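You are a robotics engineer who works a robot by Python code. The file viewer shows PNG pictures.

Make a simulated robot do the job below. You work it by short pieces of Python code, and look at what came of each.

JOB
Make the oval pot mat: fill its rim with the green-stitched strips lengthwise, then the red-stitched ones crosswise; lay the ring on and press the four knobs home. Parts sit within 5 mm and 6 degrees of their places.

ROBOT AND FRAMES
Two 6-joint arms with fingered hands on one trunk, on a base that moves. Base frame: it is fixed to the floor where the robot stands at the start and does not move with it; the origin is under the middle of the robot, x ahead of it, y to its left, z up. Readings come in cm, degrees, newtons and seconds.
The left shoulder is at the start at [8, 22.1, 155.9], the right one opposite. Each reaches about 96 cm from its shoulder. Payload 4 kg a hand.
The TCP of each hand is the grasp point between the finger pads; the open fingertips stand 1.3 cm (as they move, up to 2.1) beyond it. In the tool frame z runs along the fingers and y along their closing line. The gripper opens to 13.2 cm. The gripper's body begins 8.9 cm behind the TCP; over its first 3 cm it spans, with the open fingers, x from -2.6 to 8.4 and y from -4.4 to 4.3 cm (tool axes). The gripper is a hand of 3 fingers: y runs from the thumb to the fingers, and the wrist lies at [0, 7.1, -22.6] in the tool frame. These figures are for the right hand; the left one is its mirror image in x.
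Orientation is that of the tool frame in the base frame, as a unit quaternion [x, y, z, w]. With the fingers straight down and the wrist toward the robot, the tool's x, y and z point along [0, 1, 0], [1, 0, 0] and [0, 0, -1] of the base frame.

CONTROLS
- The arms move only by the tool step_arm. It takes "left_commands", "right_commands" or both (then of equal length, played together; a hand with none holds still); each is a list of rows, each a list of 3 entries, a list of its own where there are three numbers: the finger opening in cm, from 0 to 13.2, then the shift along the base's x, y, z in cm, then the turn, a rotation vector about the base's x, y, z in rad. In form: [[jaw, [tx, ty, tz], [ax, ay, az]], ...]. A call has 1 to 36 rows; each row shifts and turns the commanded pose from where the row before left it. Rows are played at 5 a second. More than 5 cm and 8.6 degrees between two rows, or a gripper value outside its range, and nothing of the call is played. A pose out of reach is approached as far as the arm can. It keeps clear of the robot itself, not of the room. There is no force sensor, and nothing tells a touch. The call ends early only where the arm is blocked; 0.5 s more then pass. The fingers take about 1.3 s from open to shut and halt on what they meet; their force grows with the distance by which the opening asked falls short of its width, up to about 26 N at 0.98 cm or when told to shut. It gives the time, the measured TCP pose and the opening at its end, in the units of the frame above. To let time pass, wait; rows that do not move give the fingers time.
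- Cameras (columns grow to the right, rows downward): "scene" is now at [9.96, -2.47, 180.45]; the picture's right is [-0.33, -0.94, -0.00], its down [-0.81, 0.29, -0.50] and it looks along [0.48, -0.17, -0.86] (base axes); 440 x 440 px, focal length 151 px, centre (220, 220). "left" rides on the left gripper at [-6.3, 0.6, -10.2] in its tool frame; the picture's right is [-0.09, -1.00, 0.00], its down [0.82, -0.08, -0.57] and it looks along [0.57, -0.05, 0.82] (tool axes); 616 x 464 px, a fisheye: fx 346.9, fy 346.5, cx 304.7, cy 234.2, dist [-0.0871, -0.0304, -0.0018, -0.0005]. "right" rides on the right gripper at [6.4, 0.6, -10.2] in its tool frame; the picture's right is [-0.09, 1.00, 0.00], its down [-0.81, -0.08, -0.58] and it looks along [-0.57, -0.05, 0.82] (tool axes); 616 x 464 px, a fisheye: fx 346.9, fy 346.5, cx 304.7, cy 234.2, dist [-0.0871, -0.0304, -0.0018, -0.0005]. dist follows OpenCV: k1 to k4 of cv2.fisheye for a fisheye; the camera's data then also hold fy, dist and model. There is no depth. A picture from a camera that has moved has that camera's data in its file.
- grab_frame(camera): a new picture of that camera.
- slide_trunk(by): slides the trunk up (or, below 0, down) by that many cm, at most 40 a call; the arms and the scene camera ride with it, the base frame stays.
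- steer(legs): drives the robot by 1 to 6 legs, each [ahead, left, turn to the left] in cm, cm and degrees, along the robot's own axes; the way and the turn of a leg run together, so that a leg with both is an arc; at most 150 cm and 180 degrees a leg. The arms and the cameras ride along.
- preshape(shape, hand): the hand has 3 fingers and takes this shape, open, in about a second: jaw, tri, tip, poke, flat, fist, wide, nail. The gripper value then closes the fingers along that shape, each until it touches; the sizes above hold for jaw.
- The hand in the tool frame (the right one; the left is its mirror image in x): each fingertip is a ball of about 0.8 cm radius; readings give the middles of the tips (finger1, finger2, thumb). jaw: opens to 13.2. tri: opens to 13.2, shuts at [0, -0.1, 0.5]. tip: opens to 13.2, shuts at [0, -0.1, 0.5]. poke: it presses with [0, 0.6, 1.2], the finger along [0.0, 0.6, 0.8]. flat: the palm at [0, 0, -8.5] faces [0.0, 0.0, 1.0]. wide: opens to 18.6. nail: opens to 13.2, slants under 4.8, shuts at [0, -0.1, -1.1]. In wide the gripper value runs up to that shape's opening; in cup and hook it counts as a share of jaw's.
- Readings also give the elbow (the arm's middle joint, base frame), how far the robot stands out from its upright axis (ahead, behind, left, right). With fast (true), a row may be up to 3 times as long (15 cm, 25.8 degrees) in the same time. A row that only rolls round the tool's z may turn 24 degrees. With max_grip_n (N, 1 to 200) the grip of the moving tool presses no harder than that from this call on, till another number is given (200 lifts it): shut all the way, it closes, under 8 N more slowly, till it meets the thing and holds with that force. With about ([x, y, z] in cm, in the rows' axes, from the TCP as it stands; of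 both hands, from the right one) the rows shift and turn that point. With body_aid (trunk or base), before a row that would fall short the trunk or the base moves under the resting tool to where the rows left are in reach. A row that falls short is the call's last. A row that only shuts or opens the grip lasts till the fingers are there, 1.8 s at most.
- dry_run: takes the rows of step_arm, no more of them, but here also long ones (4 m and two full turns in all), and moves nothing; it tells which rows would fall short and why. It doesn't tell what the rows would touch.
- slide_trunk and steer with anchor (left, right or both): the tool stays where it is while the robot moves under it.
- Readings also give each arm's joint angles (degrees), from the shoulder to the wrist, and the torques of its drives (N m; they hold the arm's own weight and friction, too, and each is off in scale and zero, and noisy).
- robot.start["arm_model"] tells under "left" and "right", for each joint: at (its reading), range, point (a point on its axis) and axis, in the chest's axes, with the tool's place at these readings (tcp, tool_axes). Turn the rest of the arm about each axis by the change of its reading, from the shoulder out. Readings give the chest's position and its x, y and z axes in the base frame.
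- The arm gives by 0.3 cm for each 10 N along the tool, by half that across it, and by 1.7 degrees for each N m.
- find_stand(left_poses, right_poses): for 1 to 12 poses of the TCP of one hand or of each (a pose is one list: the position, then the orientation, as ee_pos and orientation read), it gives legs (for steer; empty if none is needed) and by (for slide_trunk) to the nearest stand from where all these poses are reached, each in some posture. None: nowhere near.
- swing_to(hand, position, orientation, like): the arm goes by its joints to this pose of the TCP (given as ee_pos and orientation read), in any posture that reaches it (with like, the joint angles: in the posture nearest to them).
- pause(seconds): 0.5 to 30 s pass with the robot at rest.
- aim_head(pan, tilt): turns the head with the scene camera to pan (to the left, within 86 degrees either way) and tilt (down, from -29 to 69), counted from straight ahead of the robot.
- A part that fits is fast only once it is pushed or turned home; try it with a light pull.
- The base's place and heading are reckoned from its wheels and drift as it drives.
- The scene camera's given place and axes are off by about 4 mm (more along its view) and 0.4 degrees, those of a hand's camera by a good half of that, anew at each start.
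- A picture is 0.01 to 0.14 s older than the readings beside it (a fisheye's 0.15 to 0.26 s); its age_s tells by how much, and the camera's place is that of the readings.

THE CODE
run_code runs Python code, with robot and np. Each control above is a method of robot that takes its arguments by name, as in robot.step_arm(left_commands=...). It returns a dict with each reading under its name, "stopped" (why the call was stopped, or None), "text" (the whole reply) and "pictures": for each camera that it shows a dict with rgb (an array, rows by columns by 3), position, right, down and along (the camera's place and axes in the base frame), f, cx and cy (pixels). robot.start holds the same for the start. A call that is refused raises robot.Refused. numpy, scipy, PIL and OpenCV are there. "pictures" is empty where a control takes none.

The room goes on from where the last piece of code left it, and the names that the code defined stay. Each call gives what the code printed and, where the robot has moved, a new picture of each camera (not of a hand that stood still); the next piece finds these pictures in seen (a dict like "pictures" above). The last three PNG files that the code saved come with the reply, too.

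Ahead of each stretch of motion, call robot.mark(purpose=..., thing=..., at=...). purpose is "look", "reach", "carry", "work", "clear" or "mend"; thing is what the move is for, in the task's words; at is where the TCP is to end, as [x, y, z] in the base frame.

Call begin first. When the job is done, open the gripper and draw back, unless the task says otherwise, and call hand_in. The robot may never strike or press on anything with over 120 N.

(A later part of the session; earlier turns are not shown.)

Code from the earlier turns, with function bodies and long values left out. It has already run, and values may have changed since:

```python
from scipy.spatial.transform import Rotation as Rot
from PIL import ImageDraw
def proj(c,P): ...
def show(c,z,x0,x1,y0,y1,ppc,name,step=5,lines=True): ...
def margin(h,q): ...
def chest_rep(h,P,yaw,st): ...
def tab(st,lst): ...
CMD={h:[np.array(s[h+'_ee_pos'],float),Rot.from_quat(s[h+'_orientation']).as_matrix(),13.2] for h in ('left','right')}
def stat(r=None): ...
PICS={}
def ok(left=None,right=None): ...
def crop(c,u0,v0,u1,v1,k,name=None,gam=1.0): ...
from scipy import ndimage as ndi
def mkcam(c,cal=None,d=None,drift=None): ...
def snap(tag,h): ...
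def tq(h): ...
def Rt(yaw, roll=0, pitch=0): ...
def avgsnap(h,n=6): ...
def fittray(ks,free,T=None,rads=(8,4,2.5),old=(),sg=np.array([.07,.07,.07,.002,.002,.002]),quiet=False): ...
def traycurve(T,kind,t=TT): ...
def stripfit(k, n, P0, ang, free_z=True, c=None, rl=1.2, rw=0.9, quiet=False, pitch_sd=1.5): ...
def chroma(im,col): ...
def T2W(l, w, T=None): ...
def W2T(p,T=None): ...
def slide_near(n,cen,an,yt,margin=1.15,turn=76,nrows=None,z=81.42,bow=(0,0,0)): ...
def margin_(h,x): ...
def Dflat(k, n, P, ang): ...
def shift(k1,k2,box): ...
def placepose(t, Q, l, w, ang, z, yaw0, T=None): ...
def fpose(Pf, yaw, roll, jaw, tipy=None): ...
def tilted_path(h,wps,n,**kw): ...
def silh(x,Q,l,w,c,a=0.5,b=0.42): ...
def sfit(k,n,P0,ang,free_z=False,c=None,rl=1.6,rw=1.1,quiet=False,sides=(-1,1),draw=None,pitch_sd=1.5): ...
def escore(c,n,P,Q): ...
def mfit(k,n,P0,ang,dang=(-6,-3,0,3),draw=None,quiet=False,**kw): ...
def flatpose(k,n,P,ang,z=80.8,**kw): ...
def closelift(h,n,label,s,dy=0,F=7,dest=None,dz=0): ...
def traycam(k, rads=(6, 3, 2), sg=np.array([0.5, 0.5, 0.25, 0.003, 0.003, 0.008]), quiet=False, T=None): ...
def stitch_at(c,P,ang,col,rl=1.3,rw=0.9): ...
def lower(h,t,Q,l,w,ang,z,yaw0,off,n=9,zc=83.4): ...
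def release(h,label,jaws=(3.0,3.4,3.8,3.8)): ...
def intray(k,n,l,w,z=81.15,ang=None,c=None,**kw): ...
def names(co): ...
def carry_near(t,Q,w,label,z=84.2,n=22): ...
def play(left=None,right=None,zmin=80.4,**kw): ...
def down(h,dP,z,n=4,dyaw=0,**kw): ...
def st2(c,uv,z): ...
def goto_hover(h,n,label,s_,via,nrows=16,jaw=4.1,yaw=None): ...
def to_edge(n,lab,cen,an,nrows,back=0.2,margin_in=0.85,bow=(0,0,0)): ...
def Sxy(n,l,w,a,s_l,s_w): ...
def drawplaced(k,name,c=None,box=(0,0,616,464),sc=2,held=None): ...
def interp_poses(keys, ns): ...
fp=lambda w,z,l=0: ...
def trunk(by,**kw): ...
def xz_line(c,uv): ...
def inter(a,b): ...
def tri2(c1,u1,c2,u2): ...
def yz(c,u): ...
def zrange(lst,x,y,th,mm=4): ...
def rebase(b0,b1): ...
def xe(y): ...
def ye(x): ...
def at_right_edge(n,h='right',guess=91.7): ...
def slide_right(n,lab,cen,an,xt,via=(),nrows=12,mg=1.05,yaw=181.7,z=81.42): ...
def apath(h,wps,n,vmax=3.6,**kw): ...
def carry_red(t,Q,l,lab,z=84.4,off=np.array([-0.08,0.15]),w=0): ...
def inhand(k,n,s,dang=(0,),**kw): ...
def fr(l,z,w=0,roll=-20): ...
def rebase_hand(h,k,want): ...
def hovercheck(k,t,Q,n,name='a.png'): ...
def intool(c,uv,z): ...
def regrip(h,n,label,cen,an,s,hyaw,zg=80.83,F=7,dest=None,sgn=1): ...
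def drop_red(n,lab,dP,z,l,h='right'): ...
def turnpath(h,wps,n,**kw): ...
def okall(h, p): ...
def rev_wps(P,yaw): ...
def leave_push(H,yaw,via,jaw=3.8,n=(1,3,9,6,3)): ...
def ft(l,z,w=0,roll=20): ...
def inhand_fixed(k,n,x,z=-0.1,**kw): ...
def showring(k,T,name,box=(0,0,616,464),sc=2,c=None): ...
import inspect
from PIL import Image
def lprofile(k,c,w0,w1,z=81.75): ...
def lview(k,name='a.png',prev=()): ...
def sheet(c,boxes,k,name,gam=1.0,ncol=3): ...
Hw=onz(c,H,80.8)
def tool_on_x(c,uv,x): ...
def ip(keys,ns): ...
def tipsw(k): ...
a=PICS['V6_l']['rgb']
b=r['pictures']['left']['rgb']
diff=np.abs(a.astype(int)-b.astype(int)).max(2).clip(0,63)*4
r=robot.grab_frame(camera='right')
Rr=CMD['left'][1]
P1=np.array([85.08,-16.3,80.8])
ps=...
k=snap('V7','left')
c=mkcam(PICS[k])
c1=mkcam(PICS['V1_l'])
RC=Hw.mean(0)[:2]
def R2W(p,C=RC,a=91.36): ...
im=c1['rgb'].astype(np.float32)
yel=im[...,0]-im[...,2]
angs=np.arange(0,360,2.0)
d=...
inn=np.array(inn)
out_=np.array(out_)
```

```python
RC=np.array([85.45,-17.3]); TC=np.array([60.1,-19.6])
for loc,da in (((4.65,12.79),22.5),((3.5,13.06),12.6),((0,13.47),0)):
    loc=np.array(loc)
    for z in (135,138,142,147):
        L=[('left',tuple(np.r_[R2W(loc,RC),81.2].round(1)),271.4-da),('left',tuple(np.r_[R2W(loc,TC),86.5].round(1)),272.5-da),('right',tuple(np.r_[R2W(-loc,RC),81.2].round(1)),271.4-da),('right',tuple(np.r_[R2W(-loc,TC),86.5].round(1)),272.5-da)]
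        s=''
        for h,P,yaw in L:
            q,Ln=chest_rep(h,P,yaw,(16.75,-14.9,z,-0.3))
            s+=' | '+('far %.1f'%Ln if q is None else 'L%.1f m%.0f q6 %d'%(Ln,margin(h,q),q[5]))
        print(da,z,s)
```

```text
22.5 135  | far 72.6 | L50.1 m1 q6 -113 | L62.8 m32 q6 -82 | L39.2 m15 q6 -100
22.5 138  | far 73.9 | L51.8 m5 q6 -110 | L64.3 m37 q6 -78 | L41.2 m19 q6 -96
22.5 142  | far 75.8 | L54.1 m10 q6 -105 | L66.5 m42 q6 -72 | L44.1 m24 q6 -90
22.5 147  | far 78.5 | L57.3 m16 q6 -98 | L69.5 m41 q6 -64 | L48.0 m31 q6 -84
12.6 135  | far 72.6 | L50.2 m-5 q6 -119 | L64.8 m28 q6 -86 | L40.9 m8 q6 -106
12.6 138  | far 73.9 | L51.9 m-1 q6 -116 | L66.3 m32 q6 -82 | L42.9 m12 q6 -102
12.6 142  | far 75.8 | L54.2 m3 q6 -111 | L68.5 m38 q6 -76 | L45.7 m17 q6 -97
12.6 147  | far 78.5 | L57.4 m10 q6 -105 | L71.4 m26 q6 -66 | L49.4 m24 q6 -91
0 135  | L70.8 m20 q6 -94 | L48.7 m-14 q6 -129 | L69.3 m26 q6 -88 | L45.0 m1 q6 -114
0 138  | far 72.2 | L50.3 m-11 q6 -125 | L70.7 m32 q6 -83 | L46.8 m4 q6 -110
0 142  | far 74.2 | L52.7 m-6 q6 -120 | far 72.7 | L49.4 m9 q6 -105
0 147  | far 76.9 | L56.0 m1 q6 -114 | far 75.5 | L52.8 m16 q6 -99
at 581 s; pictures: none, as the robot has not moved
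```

```python
loc=np.array([4.65,12.79]); YG=248.9
GL=R2W(loc,RC); GR=R2W(-loc,RC); print(GL,GR)
tab((16.75,-14.9,131,-0.3),[('left',tuple(np.r_[GL,81.1].round(1)),YG),('right',tuple(np.r_[GR,81.1].round(1)),YG)])
pl=apath('left',[(np.array([85.6,-14.5,86.5]),190,8.0),(np.r_[GL+[0.12,0.05],88.0],YG-0.5,3.8)],10,vmax=4.0)
pr=apath('right',[(np.array([69,-37,90.5]),244,4.0),(np.r_[GR+[0,0.3],88.0],YG,3.8)],len(pl),vmax=4.0)
print(len(pl),len(pr))
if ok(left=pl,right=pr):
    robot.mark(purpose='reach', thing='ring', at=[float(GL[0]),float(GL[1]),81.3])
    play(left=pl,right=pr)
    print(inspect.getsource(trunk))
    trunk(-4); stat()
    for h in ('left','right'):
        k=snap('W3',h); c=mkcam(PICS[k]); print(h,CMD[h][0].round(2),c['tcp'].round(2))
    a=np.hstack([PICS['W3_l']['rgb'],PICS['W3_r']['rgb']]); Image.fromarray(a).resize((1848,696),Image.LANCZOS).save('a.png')
```

```text
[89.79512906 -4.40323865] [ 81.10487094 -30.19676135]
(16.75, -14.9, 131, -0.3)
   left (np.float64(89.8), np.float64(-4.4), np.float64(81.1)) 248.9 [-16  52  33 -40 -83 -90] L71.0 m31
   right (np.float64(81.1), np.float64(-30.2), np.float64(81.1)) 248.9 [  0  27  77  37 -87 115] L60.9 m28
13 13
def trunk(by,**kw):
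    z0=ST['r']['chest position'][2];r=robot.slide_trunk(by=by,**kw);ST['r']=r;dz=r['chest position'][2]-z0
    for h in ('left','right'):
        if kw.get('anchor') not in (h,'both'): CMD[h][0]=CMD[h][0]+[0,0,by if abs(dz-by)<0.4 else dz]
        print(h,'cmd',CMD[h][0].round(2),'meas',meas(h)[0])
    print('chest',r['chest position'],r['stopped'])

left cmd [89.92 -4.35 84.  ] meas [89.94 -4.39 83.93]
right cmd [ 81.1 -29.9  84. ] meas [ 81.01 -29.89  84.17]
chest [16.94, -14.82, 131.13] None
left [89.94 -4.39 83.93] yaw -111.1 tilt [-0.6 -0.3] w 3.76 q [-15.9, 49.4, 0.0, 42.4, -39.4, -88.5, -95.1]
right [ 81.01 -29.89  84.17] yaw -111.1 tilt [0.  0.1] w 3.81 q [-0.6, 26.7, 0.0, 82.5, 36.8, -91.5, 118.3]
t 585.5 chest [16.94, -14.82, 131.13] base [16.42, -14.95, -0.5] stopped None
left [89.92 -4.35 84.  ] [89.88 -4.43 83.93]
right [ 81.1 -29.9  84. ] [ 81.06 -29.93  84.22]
at 585 s; pictures: scene, right, left, a.png
```

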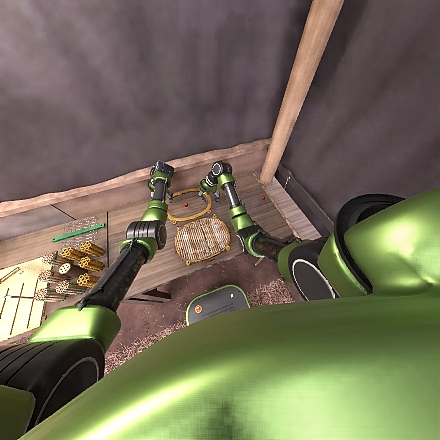

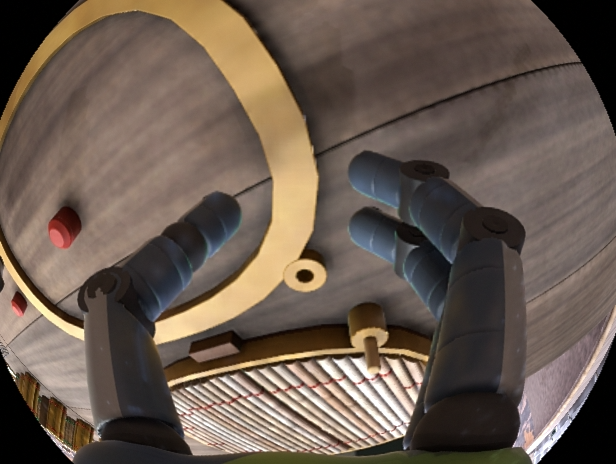

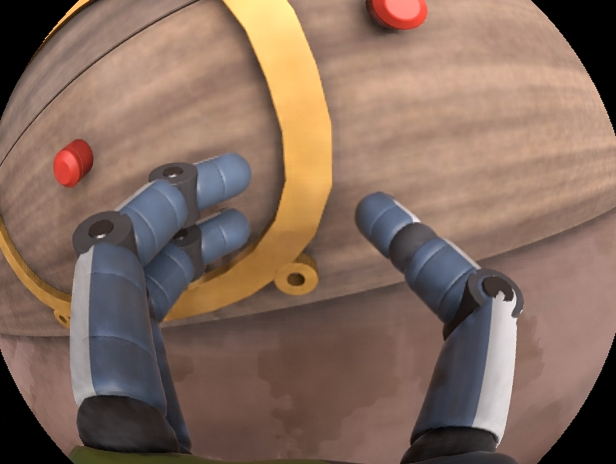

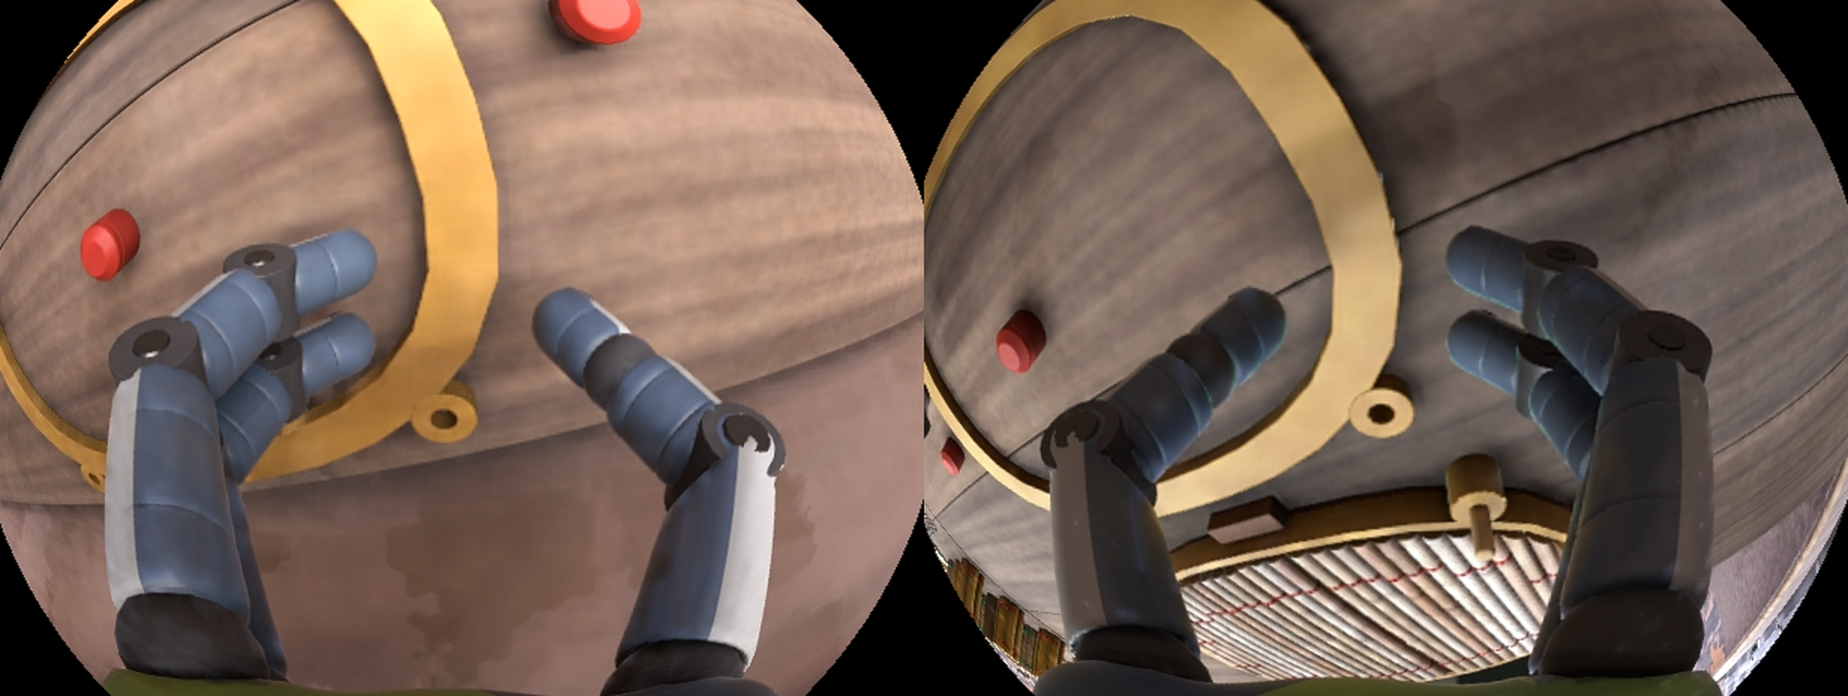

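```python
from scipy.optimize import least_squares
c1=mkcam(PICS['V1_l']); RC0=Hw.mean(0)[:2]
im=c1['rgb'].astype(np.float32); yel=im[...,0]-0.6*im[...,2]
angs=np.arange(0,360,0.5); inn=[];out_=[]
def sup(a_,A,B,n): 
    return ((abs(np.cos(np.radians(a_)))/B)**n+(abs(np.sin(np.radians(a_)))/A)**n)**(-1/n)
for a_ in angs:
    d=np.array([np.cos(np.radians(a_)),np.sin(np.radians(a_))]); res=[]
    for r0,sg in ((sup(a_,12.44,9.35,2.56),1),(sup(a_,14.48,11.4,2.5),-1)):
        rr=np.arange(r0-0.45,r0+0.45,0.01)
        uv=proj(c1,np.c_[R2W(rr[:,None]*d,RC0),np.full(len(rr),80.8)])
        y=ndi.map_coordinates(yel,[uv[:,1],uv[:,0]],order=3)
        g=sg*np.gradient(ndi.gaussian_filter1d(y,4)); res.append(rr[np.argmax(g)])
    inn.append(res[0]); out_.append(res[1])
inn=np.array(inn); out_=np.array(out_)
def symm(v):
    i=np.arange(len(v)); N=len(v); S=np.stack([v[i],v[(N//2-i)%N],v[(N//2+i)%N],v[(-i)%N]]); return np.median(S,0),np.abs(S-np.median(S,0)).max(0)
RI,ei=symm(inn); RO,eo=symm(out_)
RI=ndi.gaussian_filter1d(RI,1.2,mode='wrap'); RO=ndi.gaussian_filter1d(RO,1.2,mode='wrap')
print(np.median(ei),np.median(eo)); print(RI[:181:10].round(2)); print(RO[:181:10].round(2))
D=np.c_[np.cos(np.radians(angs)),np.sin(np.radians(angs))]
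EARS=np.array([(10,10.5),(-10,10.5),(-10,-10.5),(10,-10.5)])
def mkmodel():
    P=[];N=[];K=[]
    for r,sg,kind in ((RI,-1,0),(RO,1,1)):
        p=r[:,None]*D; t=np.roll(p,-2,0)-np.roll(p,2,0); n=sg*np.c_[t[:,1],-t[:,0]]; n/=np.linalg.norm(n,axis=1)[:,None]
        m=np.ones(len(p),bool); m[1::2]=False
        if kind==1: m&=np.min(np.linalg.norm(p[:,None]-EARS[None],axis=2),1)>1.7
        P.append(p[m]);N.append(n[m]);K+= [kind]*m.sum()
    t=np.radians(np.arange(0,360,10)); u=np.c_[np.cos(t),np.sin(t)]
    for i,e in enumerate(EARS):
        p=e+1.18*u; a_=np.degrees(np.arctan2(p[:,1],p[:,0]))%360; m=np.linalg.norm(p,axis=1)>np.interp(a_,angs,RO)+0.35
        P.append(p[m]);N.append(u[m]);K+=[2+i]*m.sum()
        P.append(e+0.49*u);N.append(-u);K+=[6+i]*len(u)
    P=np.vstack(P);N=np.vstack(N); return np.c_[P,np.zeros(len(P))],np.c_[N,np.zeros(len(N))],np.array(K)
RMP,RMN,RMK=mkmodel()
def posemat(x): return Rot.from_rotvec([0,0,np.radians(x[5]-90)]).as_matrix()@Rot.from_rotvec(np.radians([x[3],x[4],0])).as_matrix()
def fingermask(c,grow=7):
    a=c['rgb'].astype(int); m=(a[...,2]>a[...,0]-2)|(a.max(2)<14)
    m=ndi.binary_opening(m,iterations=2); return ndi.binary_dilation(m,iterations=grow)
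def edgefit(c,P,N,x0,sg,rads=(10,5,3,2),thr=2.0,mask=None,chan=None,quiet=False):
    im=c['rgb'].astype(np.float32); Y=im[...,0]-0.6*im[...,2] if chan is None else chan
    mask=fingermask(c) if mask is None else mask; x=np.array(x0,float); x0=np.array(x0,float); sg=np.array(sg,float)
    for rad in rads:
        Q=posemat(x); W=P@Q.T+x[:3]; front=(W-c['position'])@c['along']>0.35*np.linalg.norm(W-c['position'],axis=1)
        uv=proj(c,W); t3=np.cross(N@Q.T,Q[:,2]); tv=proj(c,W+0.02*t3)-uv; nv=proj(c,W+0.02*N@Q.T)-uv
        n=np.c_[tv[:,1],-tv[:,0]]; n/=np.linalg.norm(n,axis=1)[:,None]+1e-9; n*=np.sign((n*nv).sum(1))[:,None]
        okk=front&(uv[:,0]>4)&(uv[:,0]<611)&(uv[:,1]>4)&(uv[:,1]<459)&(np.hypot(uv[:,0]-305,uv[:,1]-234)<300)
        okk[okk]&=~mask[uv[okk,1].round().astype(int),uv[okk,0].round().astype(int)]
        s=np.arange(-rad-2,rad+2.01,0.2); pts=uv[:,None]+s[None,:,None]*n[:,None]
        y=ndi.map_coordinates(Y,[np.nan_to_num(pts[...,1]),np.nan_to_num(pts[...,0])],order=1,mode='nearest')
        g=-np.gradient(ndi.gaussian_filter1d(y,3.5,axis=1),0.2,axis=1); g[:,np.abs(s)>rad]=0
        j=np.argmax(g*np.exp(-0.5*(s/(1.5*rad))**2),1); j=np.clip(j,1,len(s)-2); ii=np.arange(len(j)); gm=g[ii,j]
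        den=g[ii,j-1]-2*gm+g[ii,j+1]; off=np.clip(np.where(den<-1e-6,0.5*(g[ii,j-1]-g[ii,j+1])/np.minimum(den,-1e-6),0),-2,2)
        okk&=(gm>thr)&(np.abs(s[j])<rad-0.25); tg=uv+(s[j]+0.2*off)[:,None]*n
        def f(x): return np.r_[((proj(c,P[okk]@posemat(x).T+x[:3])-tg[okk])*n[okk]).sum(1)/0.6,(x-x0)/sg]
        sol=least_squares(f,x,loss='soft_l1',x_scale=sg); x=sol.x
    r=f(x)[:-6]*0.6; sd=np.sqrt(np.diag(np.linalg.inv(sol.jac.T@sol.jac)))
    if not quiet: print('fit',x.round(2),'sd',sd.round(2),'n',okk.sum(),'mad %.2f'%np.median(np.abs(r)))
    return x,dict(ok=okk,tg=tg,r=r)
def drawfit(c,sets,box,k,gam=0.8):
    im=crop(c,*box,k,gam=gam); d=ImageDraw.Draw(im)
    for W,col in sets:
        fr_=(W-c['position'])@c['along']>0.35*np.linalg.norm(W-c['position'],axis=1)
        for u,v in proj(c,W[fr_]):
            x=(u-box[0]+.5)*k;y=(v-box[1]+.5)*k; d.ellipse([x-1,y-1,x+1,y+1],fill=col)
    return np.array(im)
RX={}; ims=[]
for h in ('left','right'):
    k='W3_'+h[0]; PICS[k]['rgb']=avgsnap(h,4); c=mkcam(PICS[k])
    x,inf=edgefit(c,RMP,RMN,[85.45,-17.3,80.8,0,0,91.36],[0.6,0.6,0.4,0.4,0.4,0.8],rads=(16,8,4,2,2)); RX[h]=x
    ims.append(drawfit(c,[(RMP@posemat(x).T+x[:3],'cyan')],(0,0,460,400),2))
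    g=np.r_[loc*(1 if h=='left' else -1),0]@posemat(x).T+x[:3]; t=tipsw(k); print(h,'grip',g.round(2),'tips',t.round(2),'mid',((t[0]+t[1])/4+t[2]/2).round(2))
Image.fromarray(np.hstack(ims)).save('a.png')
```

```text
0.025000000000000355 0.025000000000000355
[ 9.43  9.44  9.54  9.7   9.87 10.13 10.42 10.73 11.12 11.42 11.83 12.07
 12.36 12.45 12.57 12.51 12.5  12.43 12.43]
[11.44 11.48 11.59 11.74 11.97 12.26 12.52 12.9  13.21 13.6  13.88 14.14
 14.37 14.47 14.6  14.52 14.53 14.45 14.46]
fit [ 8.560e+01 -1.710e+01  8.063e+01 -2.300e-01 -4.000e-02  9.069e+01] sd [0.01 0.   0.02 0.06 0.11 0.05] n 353 mad 0.17
left grip [90.1  -4.26 80.58] tips [[87.81 -6.48 83.47]
 [90.05 -7.39 83.46]
 [90.82 -1.78 83.4 ]] mid [89.87 -4.36 83.43]
fit [ 8.551e+01 -1.707e+01  8.088e+01  1.200e-01  8.000e-02  9.079e+01] sd [0.01 0.   0.01 0.04 0.08 0.05] n 397 mad 0.12
right grip [ 81.04 -29.92  80.86] tips [[ 81.21 -32.86  83.62]
 [ 78.98 -32.01  83.67]
 [ 82.13 -27.24  83.78]] mid [ 81.11 -29.84  83.71]
at 585 s; pictures: a.png
```

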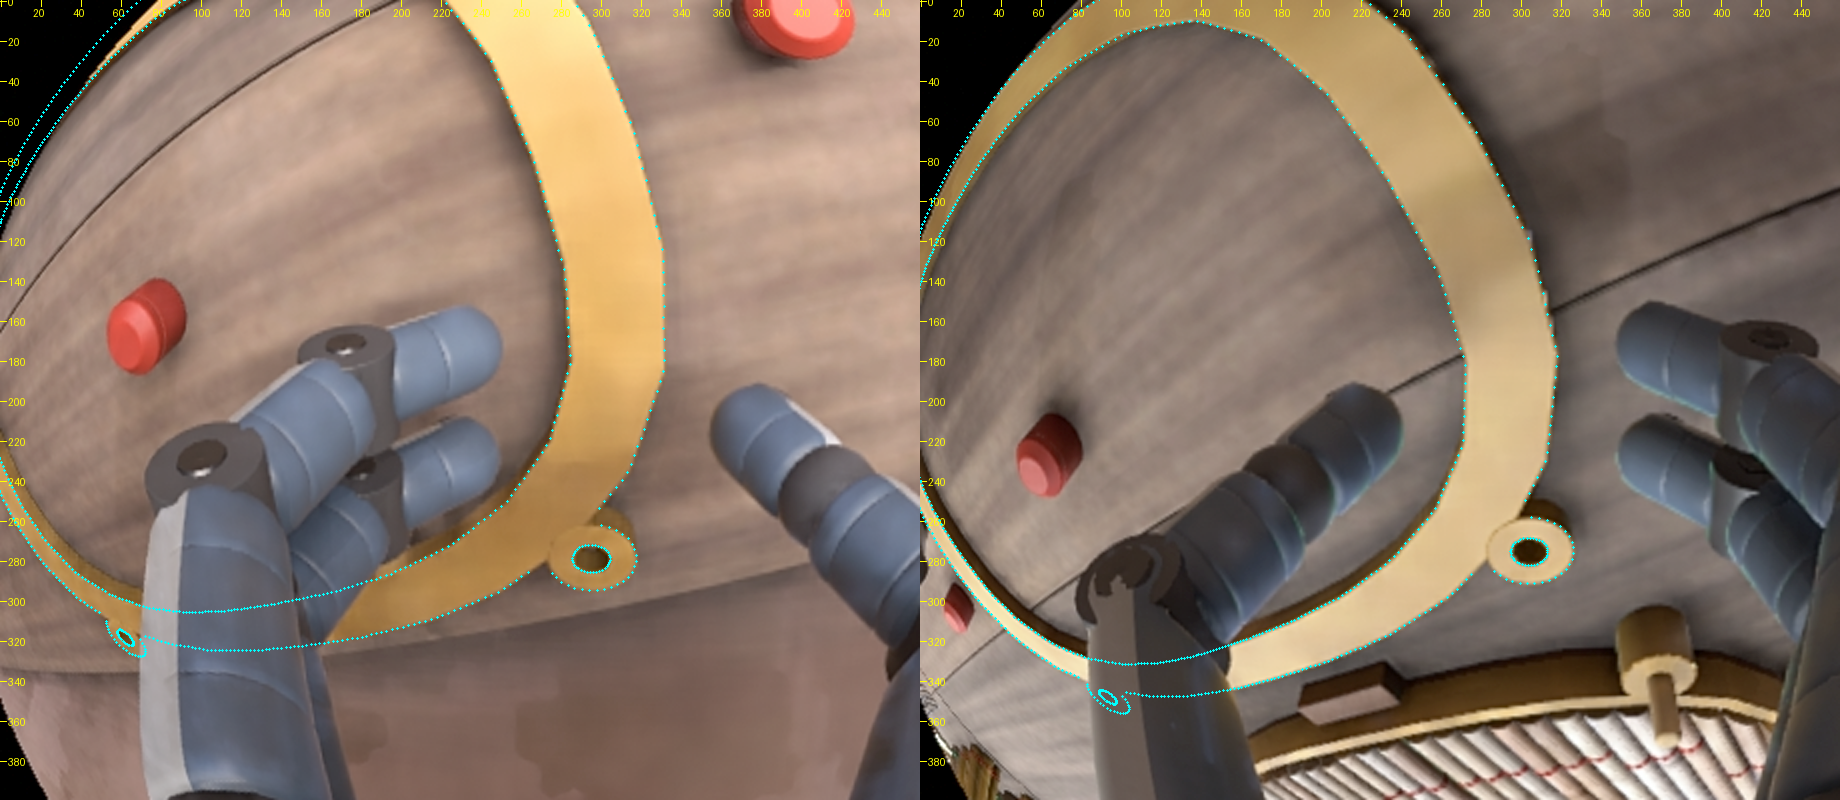

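```python
np.set_printoptions(suppress=True,linewidth=170)
tl=(CMD['left'][0]+[0.22,0.10,-2.72],Rt(247.8,0,0),3.4); tr=(CMD['right'][0]+[-0.07,-0.08,-2.72],Rt(248.3,1.0,0),3.4)
pl=ip([tuple(CMD['left']),(tl[0]+[0,0,0.7],tl[1],3.5),tl,tl],[2,2,1]); pr=ip([tuple(CMD['right']),(tr[0]+[0,0,0.7],tr[1],3.5),tr,tr],[2,2,1])
tq('left');tq('right')
if ok(left=pl,right=pr):
    play(left=pl,right=pr)
def ringlook(tag,pred=None,n=3,sg=(0.5,0.5,0.4,0.8,0.8,0.6),rads=(12,6,3,2,2),name='a.png'):
    ims=[]
    for h in ('left','right'):
        k=snap(tag,h); PICS[k]['rgb']=avgsnap(h,n); c=mkcam(PICS[k])
        x0=RX[h] if pred is None else pred(h,c)
        x,inf=edgefit(c,RMP,RMN,x0,sg,rads=rads); RX[h]=x; RK[h]=k
        ims.append(drawfit(c,[(RMP@posemat(x).T+x[:3],'cyan')],(0,0,460,420),2))
        t=(tipsw(k)-x[:3])@posemat(x); print(h,'tcp',c['tcp'].round(2),'tips in ring',t.round(2).tolist()); tq(h)
    Image.fromarray(np.hstack(ims)).save(name)
RK={}
ringlook('W4')
```

```text
left cmd [89.92 -4.35 84.  ] meas [89.94, -4.39, 83.93] tilt [-0.6 -0.3] w 3.76 tips [[-1.19, 2.65, 0.5], [1.23, 2.69, 0.48], [-0.08, -2.81, 0.5]] tq [-1.0, 25.38, 0.8, 5.85, -0.41, 0.06, -0.01] t 585.5
right cmd [ 81.1 -29.9  84. ] meas [81.01, -29.89, 84.17] tilt [0.  0.1] w 3.81 tips [[1.19, 2.69, 0.6], [-1.2, 2.69, 0.55], [0.03, -2.89, 0.45]] tq [1.2, 14.78, -0.99, 7.11, 0.73, 0.52, -0.01] t 585.5
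fit [ 85.64 -17.07  80.72  -0.13  -0.18  90.71] sd [0.01 0.   0.02 0.04 0.11 0.04] n 341 mad 0.18
left tcp [90.15 -4.34 81.46] tips in ring [[2.59, 10.8, 0.27], [4.81, 9.87, 0.32], [5.7, 15.03, 0.4]]
left cmd [90.14 -4.25 81.28] meas [90.25, -4.33, 81.5] tilt [-0.6 -0.1] w 3.46 tips [[-1.21, 2.52, 0.52], [1.2, 2.54, 0.44], [0.06, -2.57, 0.35]] tq [-1.44, 22.85, 0.25, 4.69, -0.04, 0.03, 0.08] t 586.8
fit [ 85.54 -17.06  80.9    0.25   0.25  90.82] sd [0.01 0.   0.02 0.04 0.08 0.05] n 384 mad 0.14
right tcp [ 80.97 -30.03  81.52] tips in ring [[-4.59, -15.7, 0.19], [-6.86, -14.73, 0.21], [-3.74, -10.44, 0.22]]
right cmd [ 81.03 -29.98  81.28] meas [80.99, -29.98, 81.57] tilt [-0.3 -0.9] w 3.43 tips [[1.22, 2.51, 0.52], [-1.25, 2.48, 0.49], [0.01, -2.67, 0.39]] tq [1.67, 13.74, -1.12, 6.58, 0.51, 0.41, -0.06] t 586.8
at 587 s; pictures: scene, right, left, a.png
```

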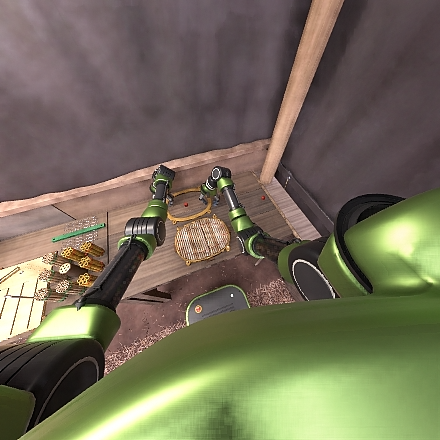

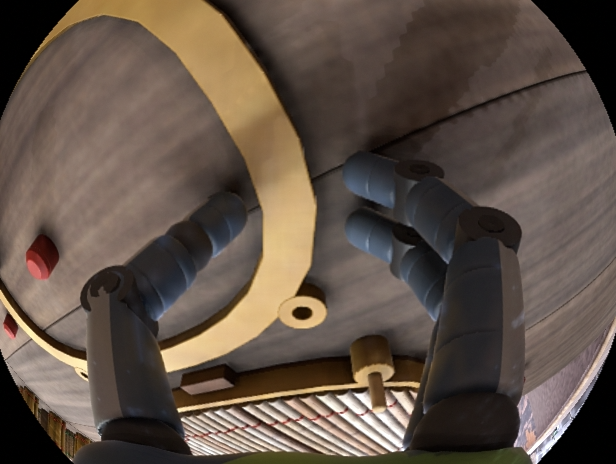

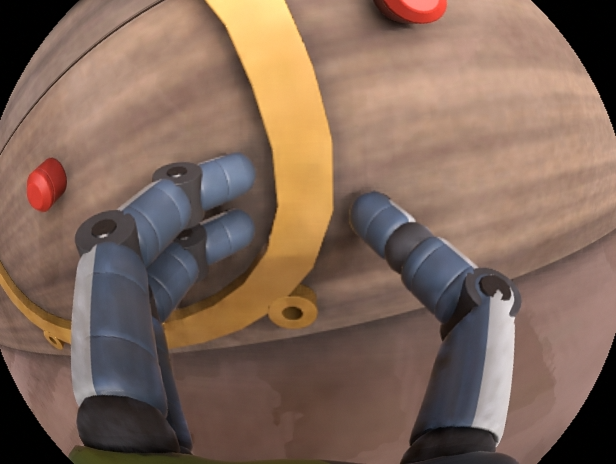

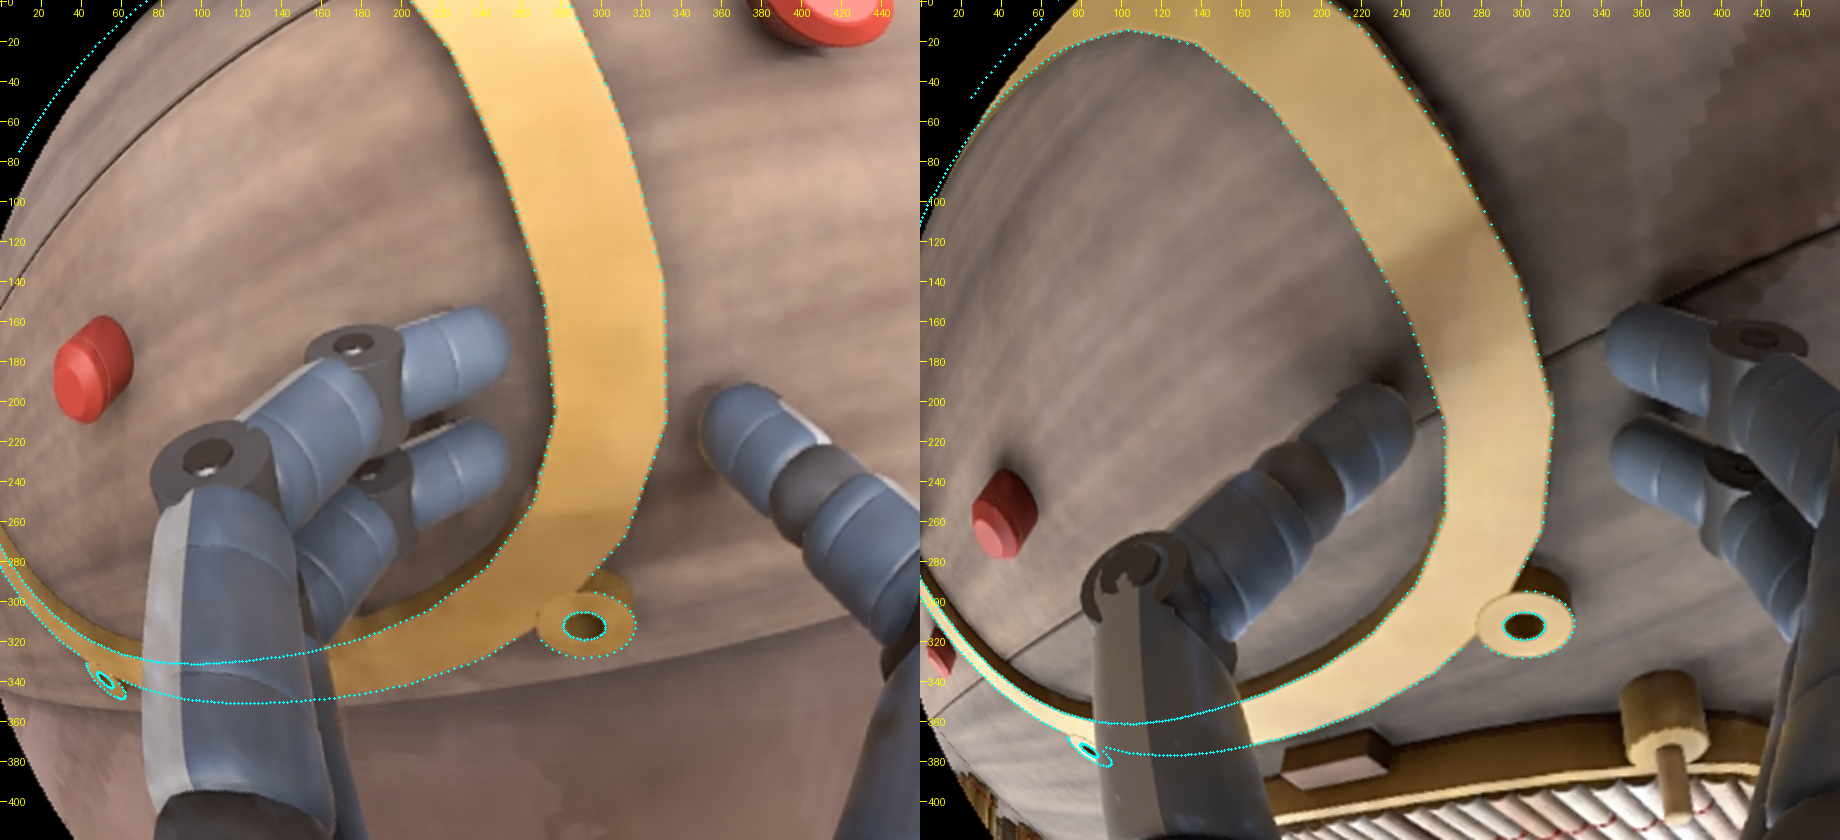

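```python
pl=[(CMD['left'][0].copy(),CMD['left'][1],0.0)]*2; pr=[(CMD['right'][0].copy(),CMD['right'][1],0.0)]*2
play(left=pl,right=pr,max_grip_n=10)
ringlook('W5')
```

```text
fit [ 85.67 -16.99  80.8   -0.23  -0.04  90.57] sd [0.01 0.   0.02 0.05 0.11 0.05] n 310 mad 0.15
left tcp [90.21 -4.36 81.47] tips in ring [[2.89, 11.56, 0.22], [5.21, 10.66, 0.2], [5.37, 14.22, 0.45]]
left cmd [90.14 -4.25 81.28] meas [90.21, -4.35, 81.45] tilt [-0.5 -0.3] w 1.89 tips [[-1.26, 1.61, 0.52], [1.22, 1.57, 0.52], [0.02, -1.79, 0.26]] tq [-0.76, 21.0, 0.16, 4.83, -0.34, -0.54, -0.12] t 588.6
fit [ 85.55 -16.99  80.91   0.11   0.12  90.74] sd [0.01 0.01 0.02 0.04 0.09 0.05] n 364 mad 0.14
right tcp [ 81.01 -30.08  81.48] tips in ring [[-3.98, -14.5, -0.01], [-6.21, -13.59, 0.07], [-3.98, -11.18, 0.11]]
right cmd [ 81.03 -29.98  81.28] meas [81.03, -30.03, 81.53] tilt [-0.3 -0.9] w 1.51 tips [[1.23, 1.07, 0.61], [-1.18, 1.08, 0.53], [-0.03, -2.0, 0.44]] tq [1.51, 12.71, -1.06, 6.86, 0.46, 0.28, 0.02] t 588.6
at 589 s; pictures: scene, right, left, a.png
```

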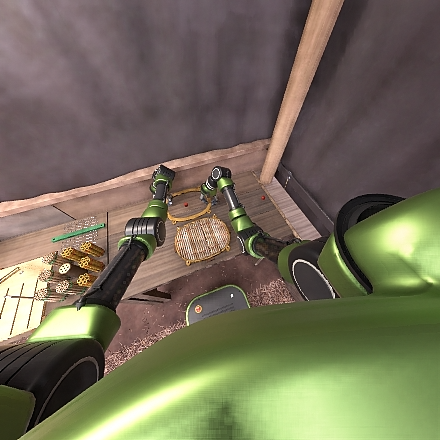

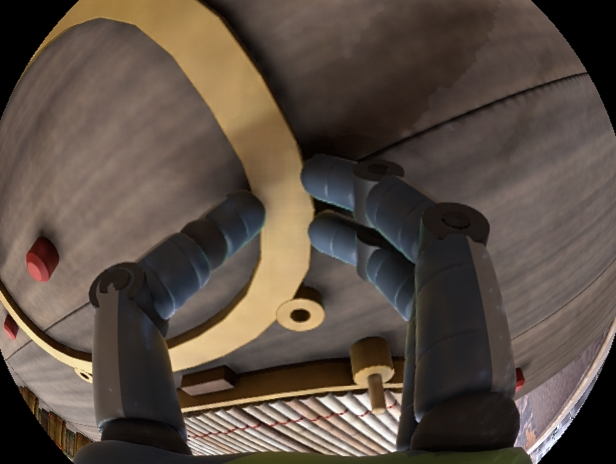

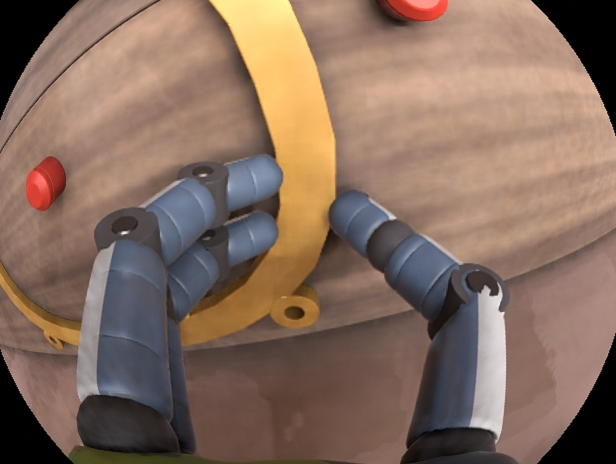

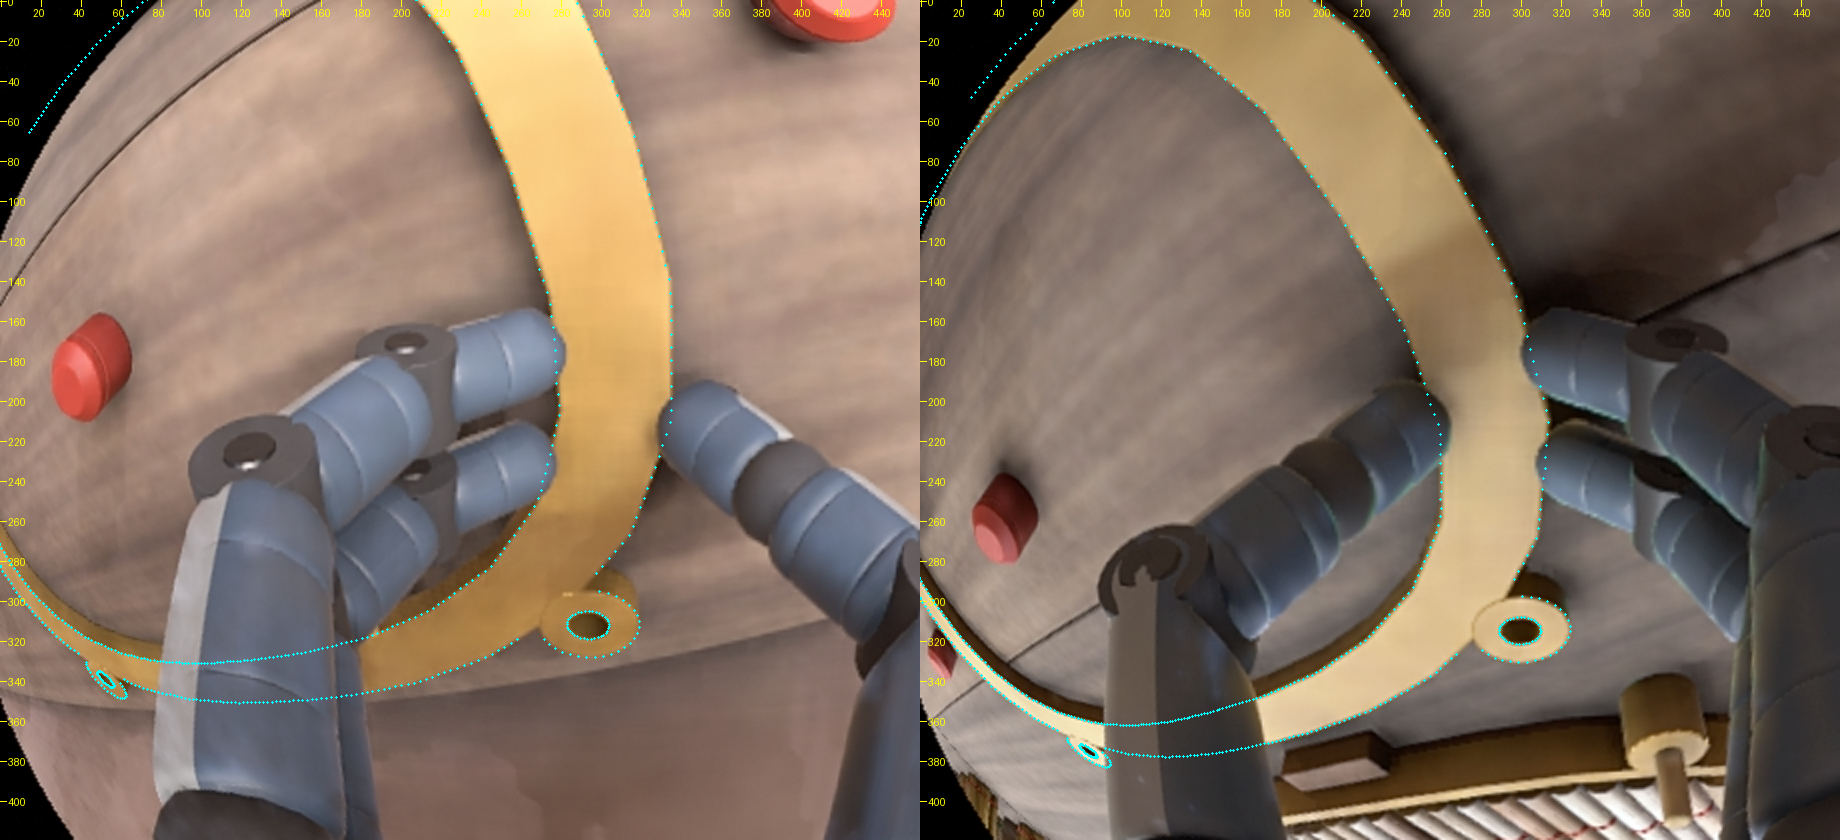

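```python
robot.mark(purpose='carry', thing='ring', at=[55.7,-32.4,83.6])
def both(dP=(0,0,0),n=3,dyaw=0,C=None,dz=(0,0),holdn=1,jaw=0.0,run=True,**kw):
    out={}
    C=(CMD['left'][0]+CMD['right'][0])/2 if C is None else C
    for i,h in enumerate(('left','right')):
        P,R,_=CMD[h]; ps=[]
        for s in range(1,n+1):
            t=s/n; u=0.6*t*t*(3-2*t)+0.4*t; Q=Rot.from_rotvec([0,0,np.radians(dyaw*u)]).as_matrix()
            ps.append((C+Q@(P-C)+u*(np.array(dP,float)+[0,0,dz[i]]),Q@R,jaw))
        out[h]=ps+[ps[-1]]*holdn
    if run: return play(left=out['left'],right=out['right'],**kw)
    return out
INH={h:None for h in RX}
def sethold():
    for h in RX:
        c=mkcam(PICS[RK[h]]); x=RX[h]; INH[h]=(c['R'].T@(x[:3]-c['tcp']), c['R'].T@posemat(x))
def predhold(h,c):
    p=c['tcp']+c['R']@INH[h][0]; Q=c['R']@INH[h][1]; yaw=np.degrees(np.arctan2(Q[1,0],Q[0,0]))
    rv=Rot.from_matrix(Rot.from_rotvec([0,0,-np.radians(yaw)]).as_matrix()@Q).as_rotvec()
    return np.r_[p,np.degrees(rv[:2]),yaw+90]
sethold()
both((0,0,1.5),n=4)
ringlook('W6',pred=predhold,sg=(0.3,0.3,0.6,1.5,1.5,0.6))
```

```text
fit [ 85.96 -16.76  80.65   0.2    0.27  89.66] sd [0.03 0.01 0.03 0.1  0.17 0.1 ] n 206 mad 0.31
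left tcp [90.06 -4.24 82.63] tips in ring [[2.62, 12.23, 1.35], [4.79, 11.31, 1.46], [4.48, 13.66, 1.54]]
left cmd [90.14 -4.25 82.78] meas [90.04, -4.18, 82.63] tilt [-0.6 -0.1] w 0.38 tips [[-1.18, 0.8, 0.61], [1.18, 0.87, 0.5], [0.04, -1.21, 0.41]] tq [-1.68, 25.41, 0.6, 6.18, -0.53, -0.13, -0.03] t 590.2
fit [ 85.45 -17.03  81.35  -1.89  -0.58  90.16] sd [0.01 0.01 0.03 0.06 0.14 0.09] n 227 mad 0.41
right tcp [ 81.05 -29.95  82.84] tips in ring [[-3.46, -13.76, 0.57], [-5.68, -13.0, 0.64], [-4.02, -11.81, 0.72]]
right cmd [ 81.03 -29.98  82.78] meas [81.02, -29.91, 82.89] tilt [-0.3 -1. ] w 0.01 tips [[1.21, 0.4, 0.52], [-1.14, 0.51, 0.49], [-0.04, -1.21, 0.41]] tq [1.24, 14.47, -1.14, 7.32, 0.72, 0.45, 0.03] t 590.2
at 590 s; pictures: scene, right, left, a.png
```

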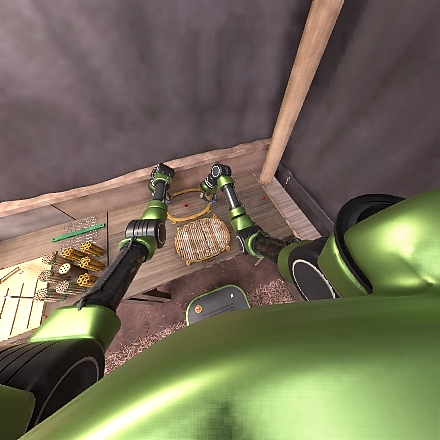

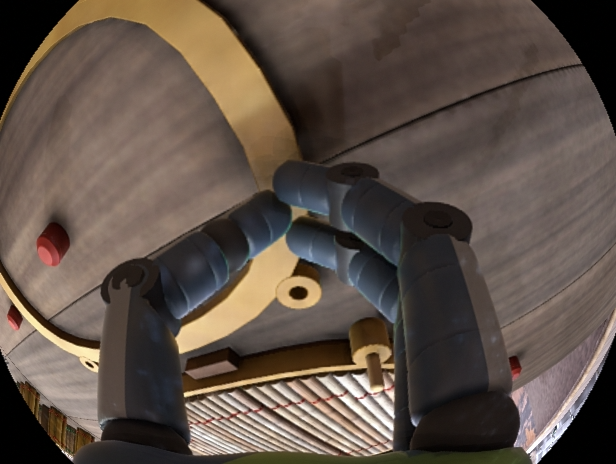

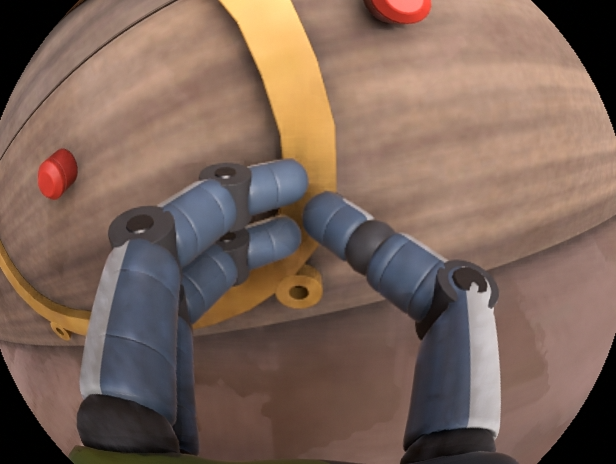

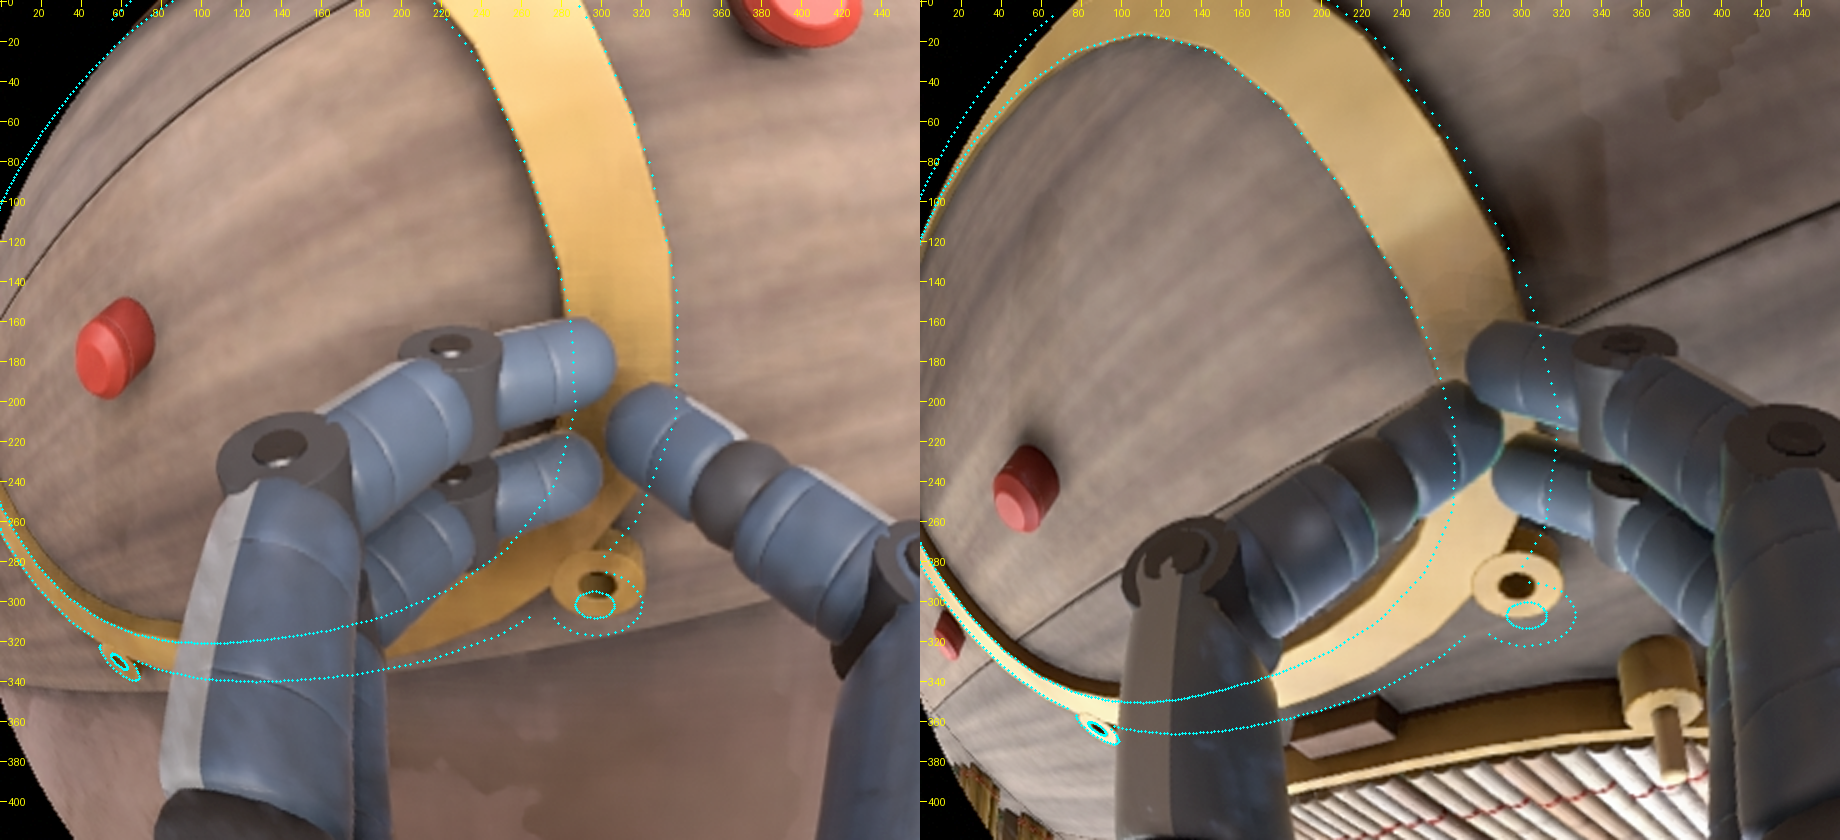

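```python
for k,c in PICS.items():
    if 'tips' in c and k.endswith('_l') and list(PICS).index(k)<60:
        print(k, np.round(c['tcp'],2), c['width'], c['tips'])
```

```text
a_l [60.02 21.66 94.32] 13.18 [[-1.2, 7.39, 0.56], [1.17, 7.45, 0.51], [-0.01, -7.47, 0.44]]
b_l [76.06 29.41 94.3 ] 13.18 [[-1.2, 7.39, 0.56], [1.17, 7.45, 0.51], [-0.01, -7.47, 0.44]]
c_l [ 59.94  20.08 103.14] 13.18 [[-1.2, 7.39, 0.56], [1.17, 7.45, 0.51], [-0.01, -7.47, 0.44]]
Traceback (most recent call last):
  File "code216", line 4, in <module>
    print(k, np.round(c['tcp'],2), c['width'], c['tips'])
                                   ~^^^^^^^^^
KeyError: 'width'
at 590 s; pictures: none, as the robot has not moved
```

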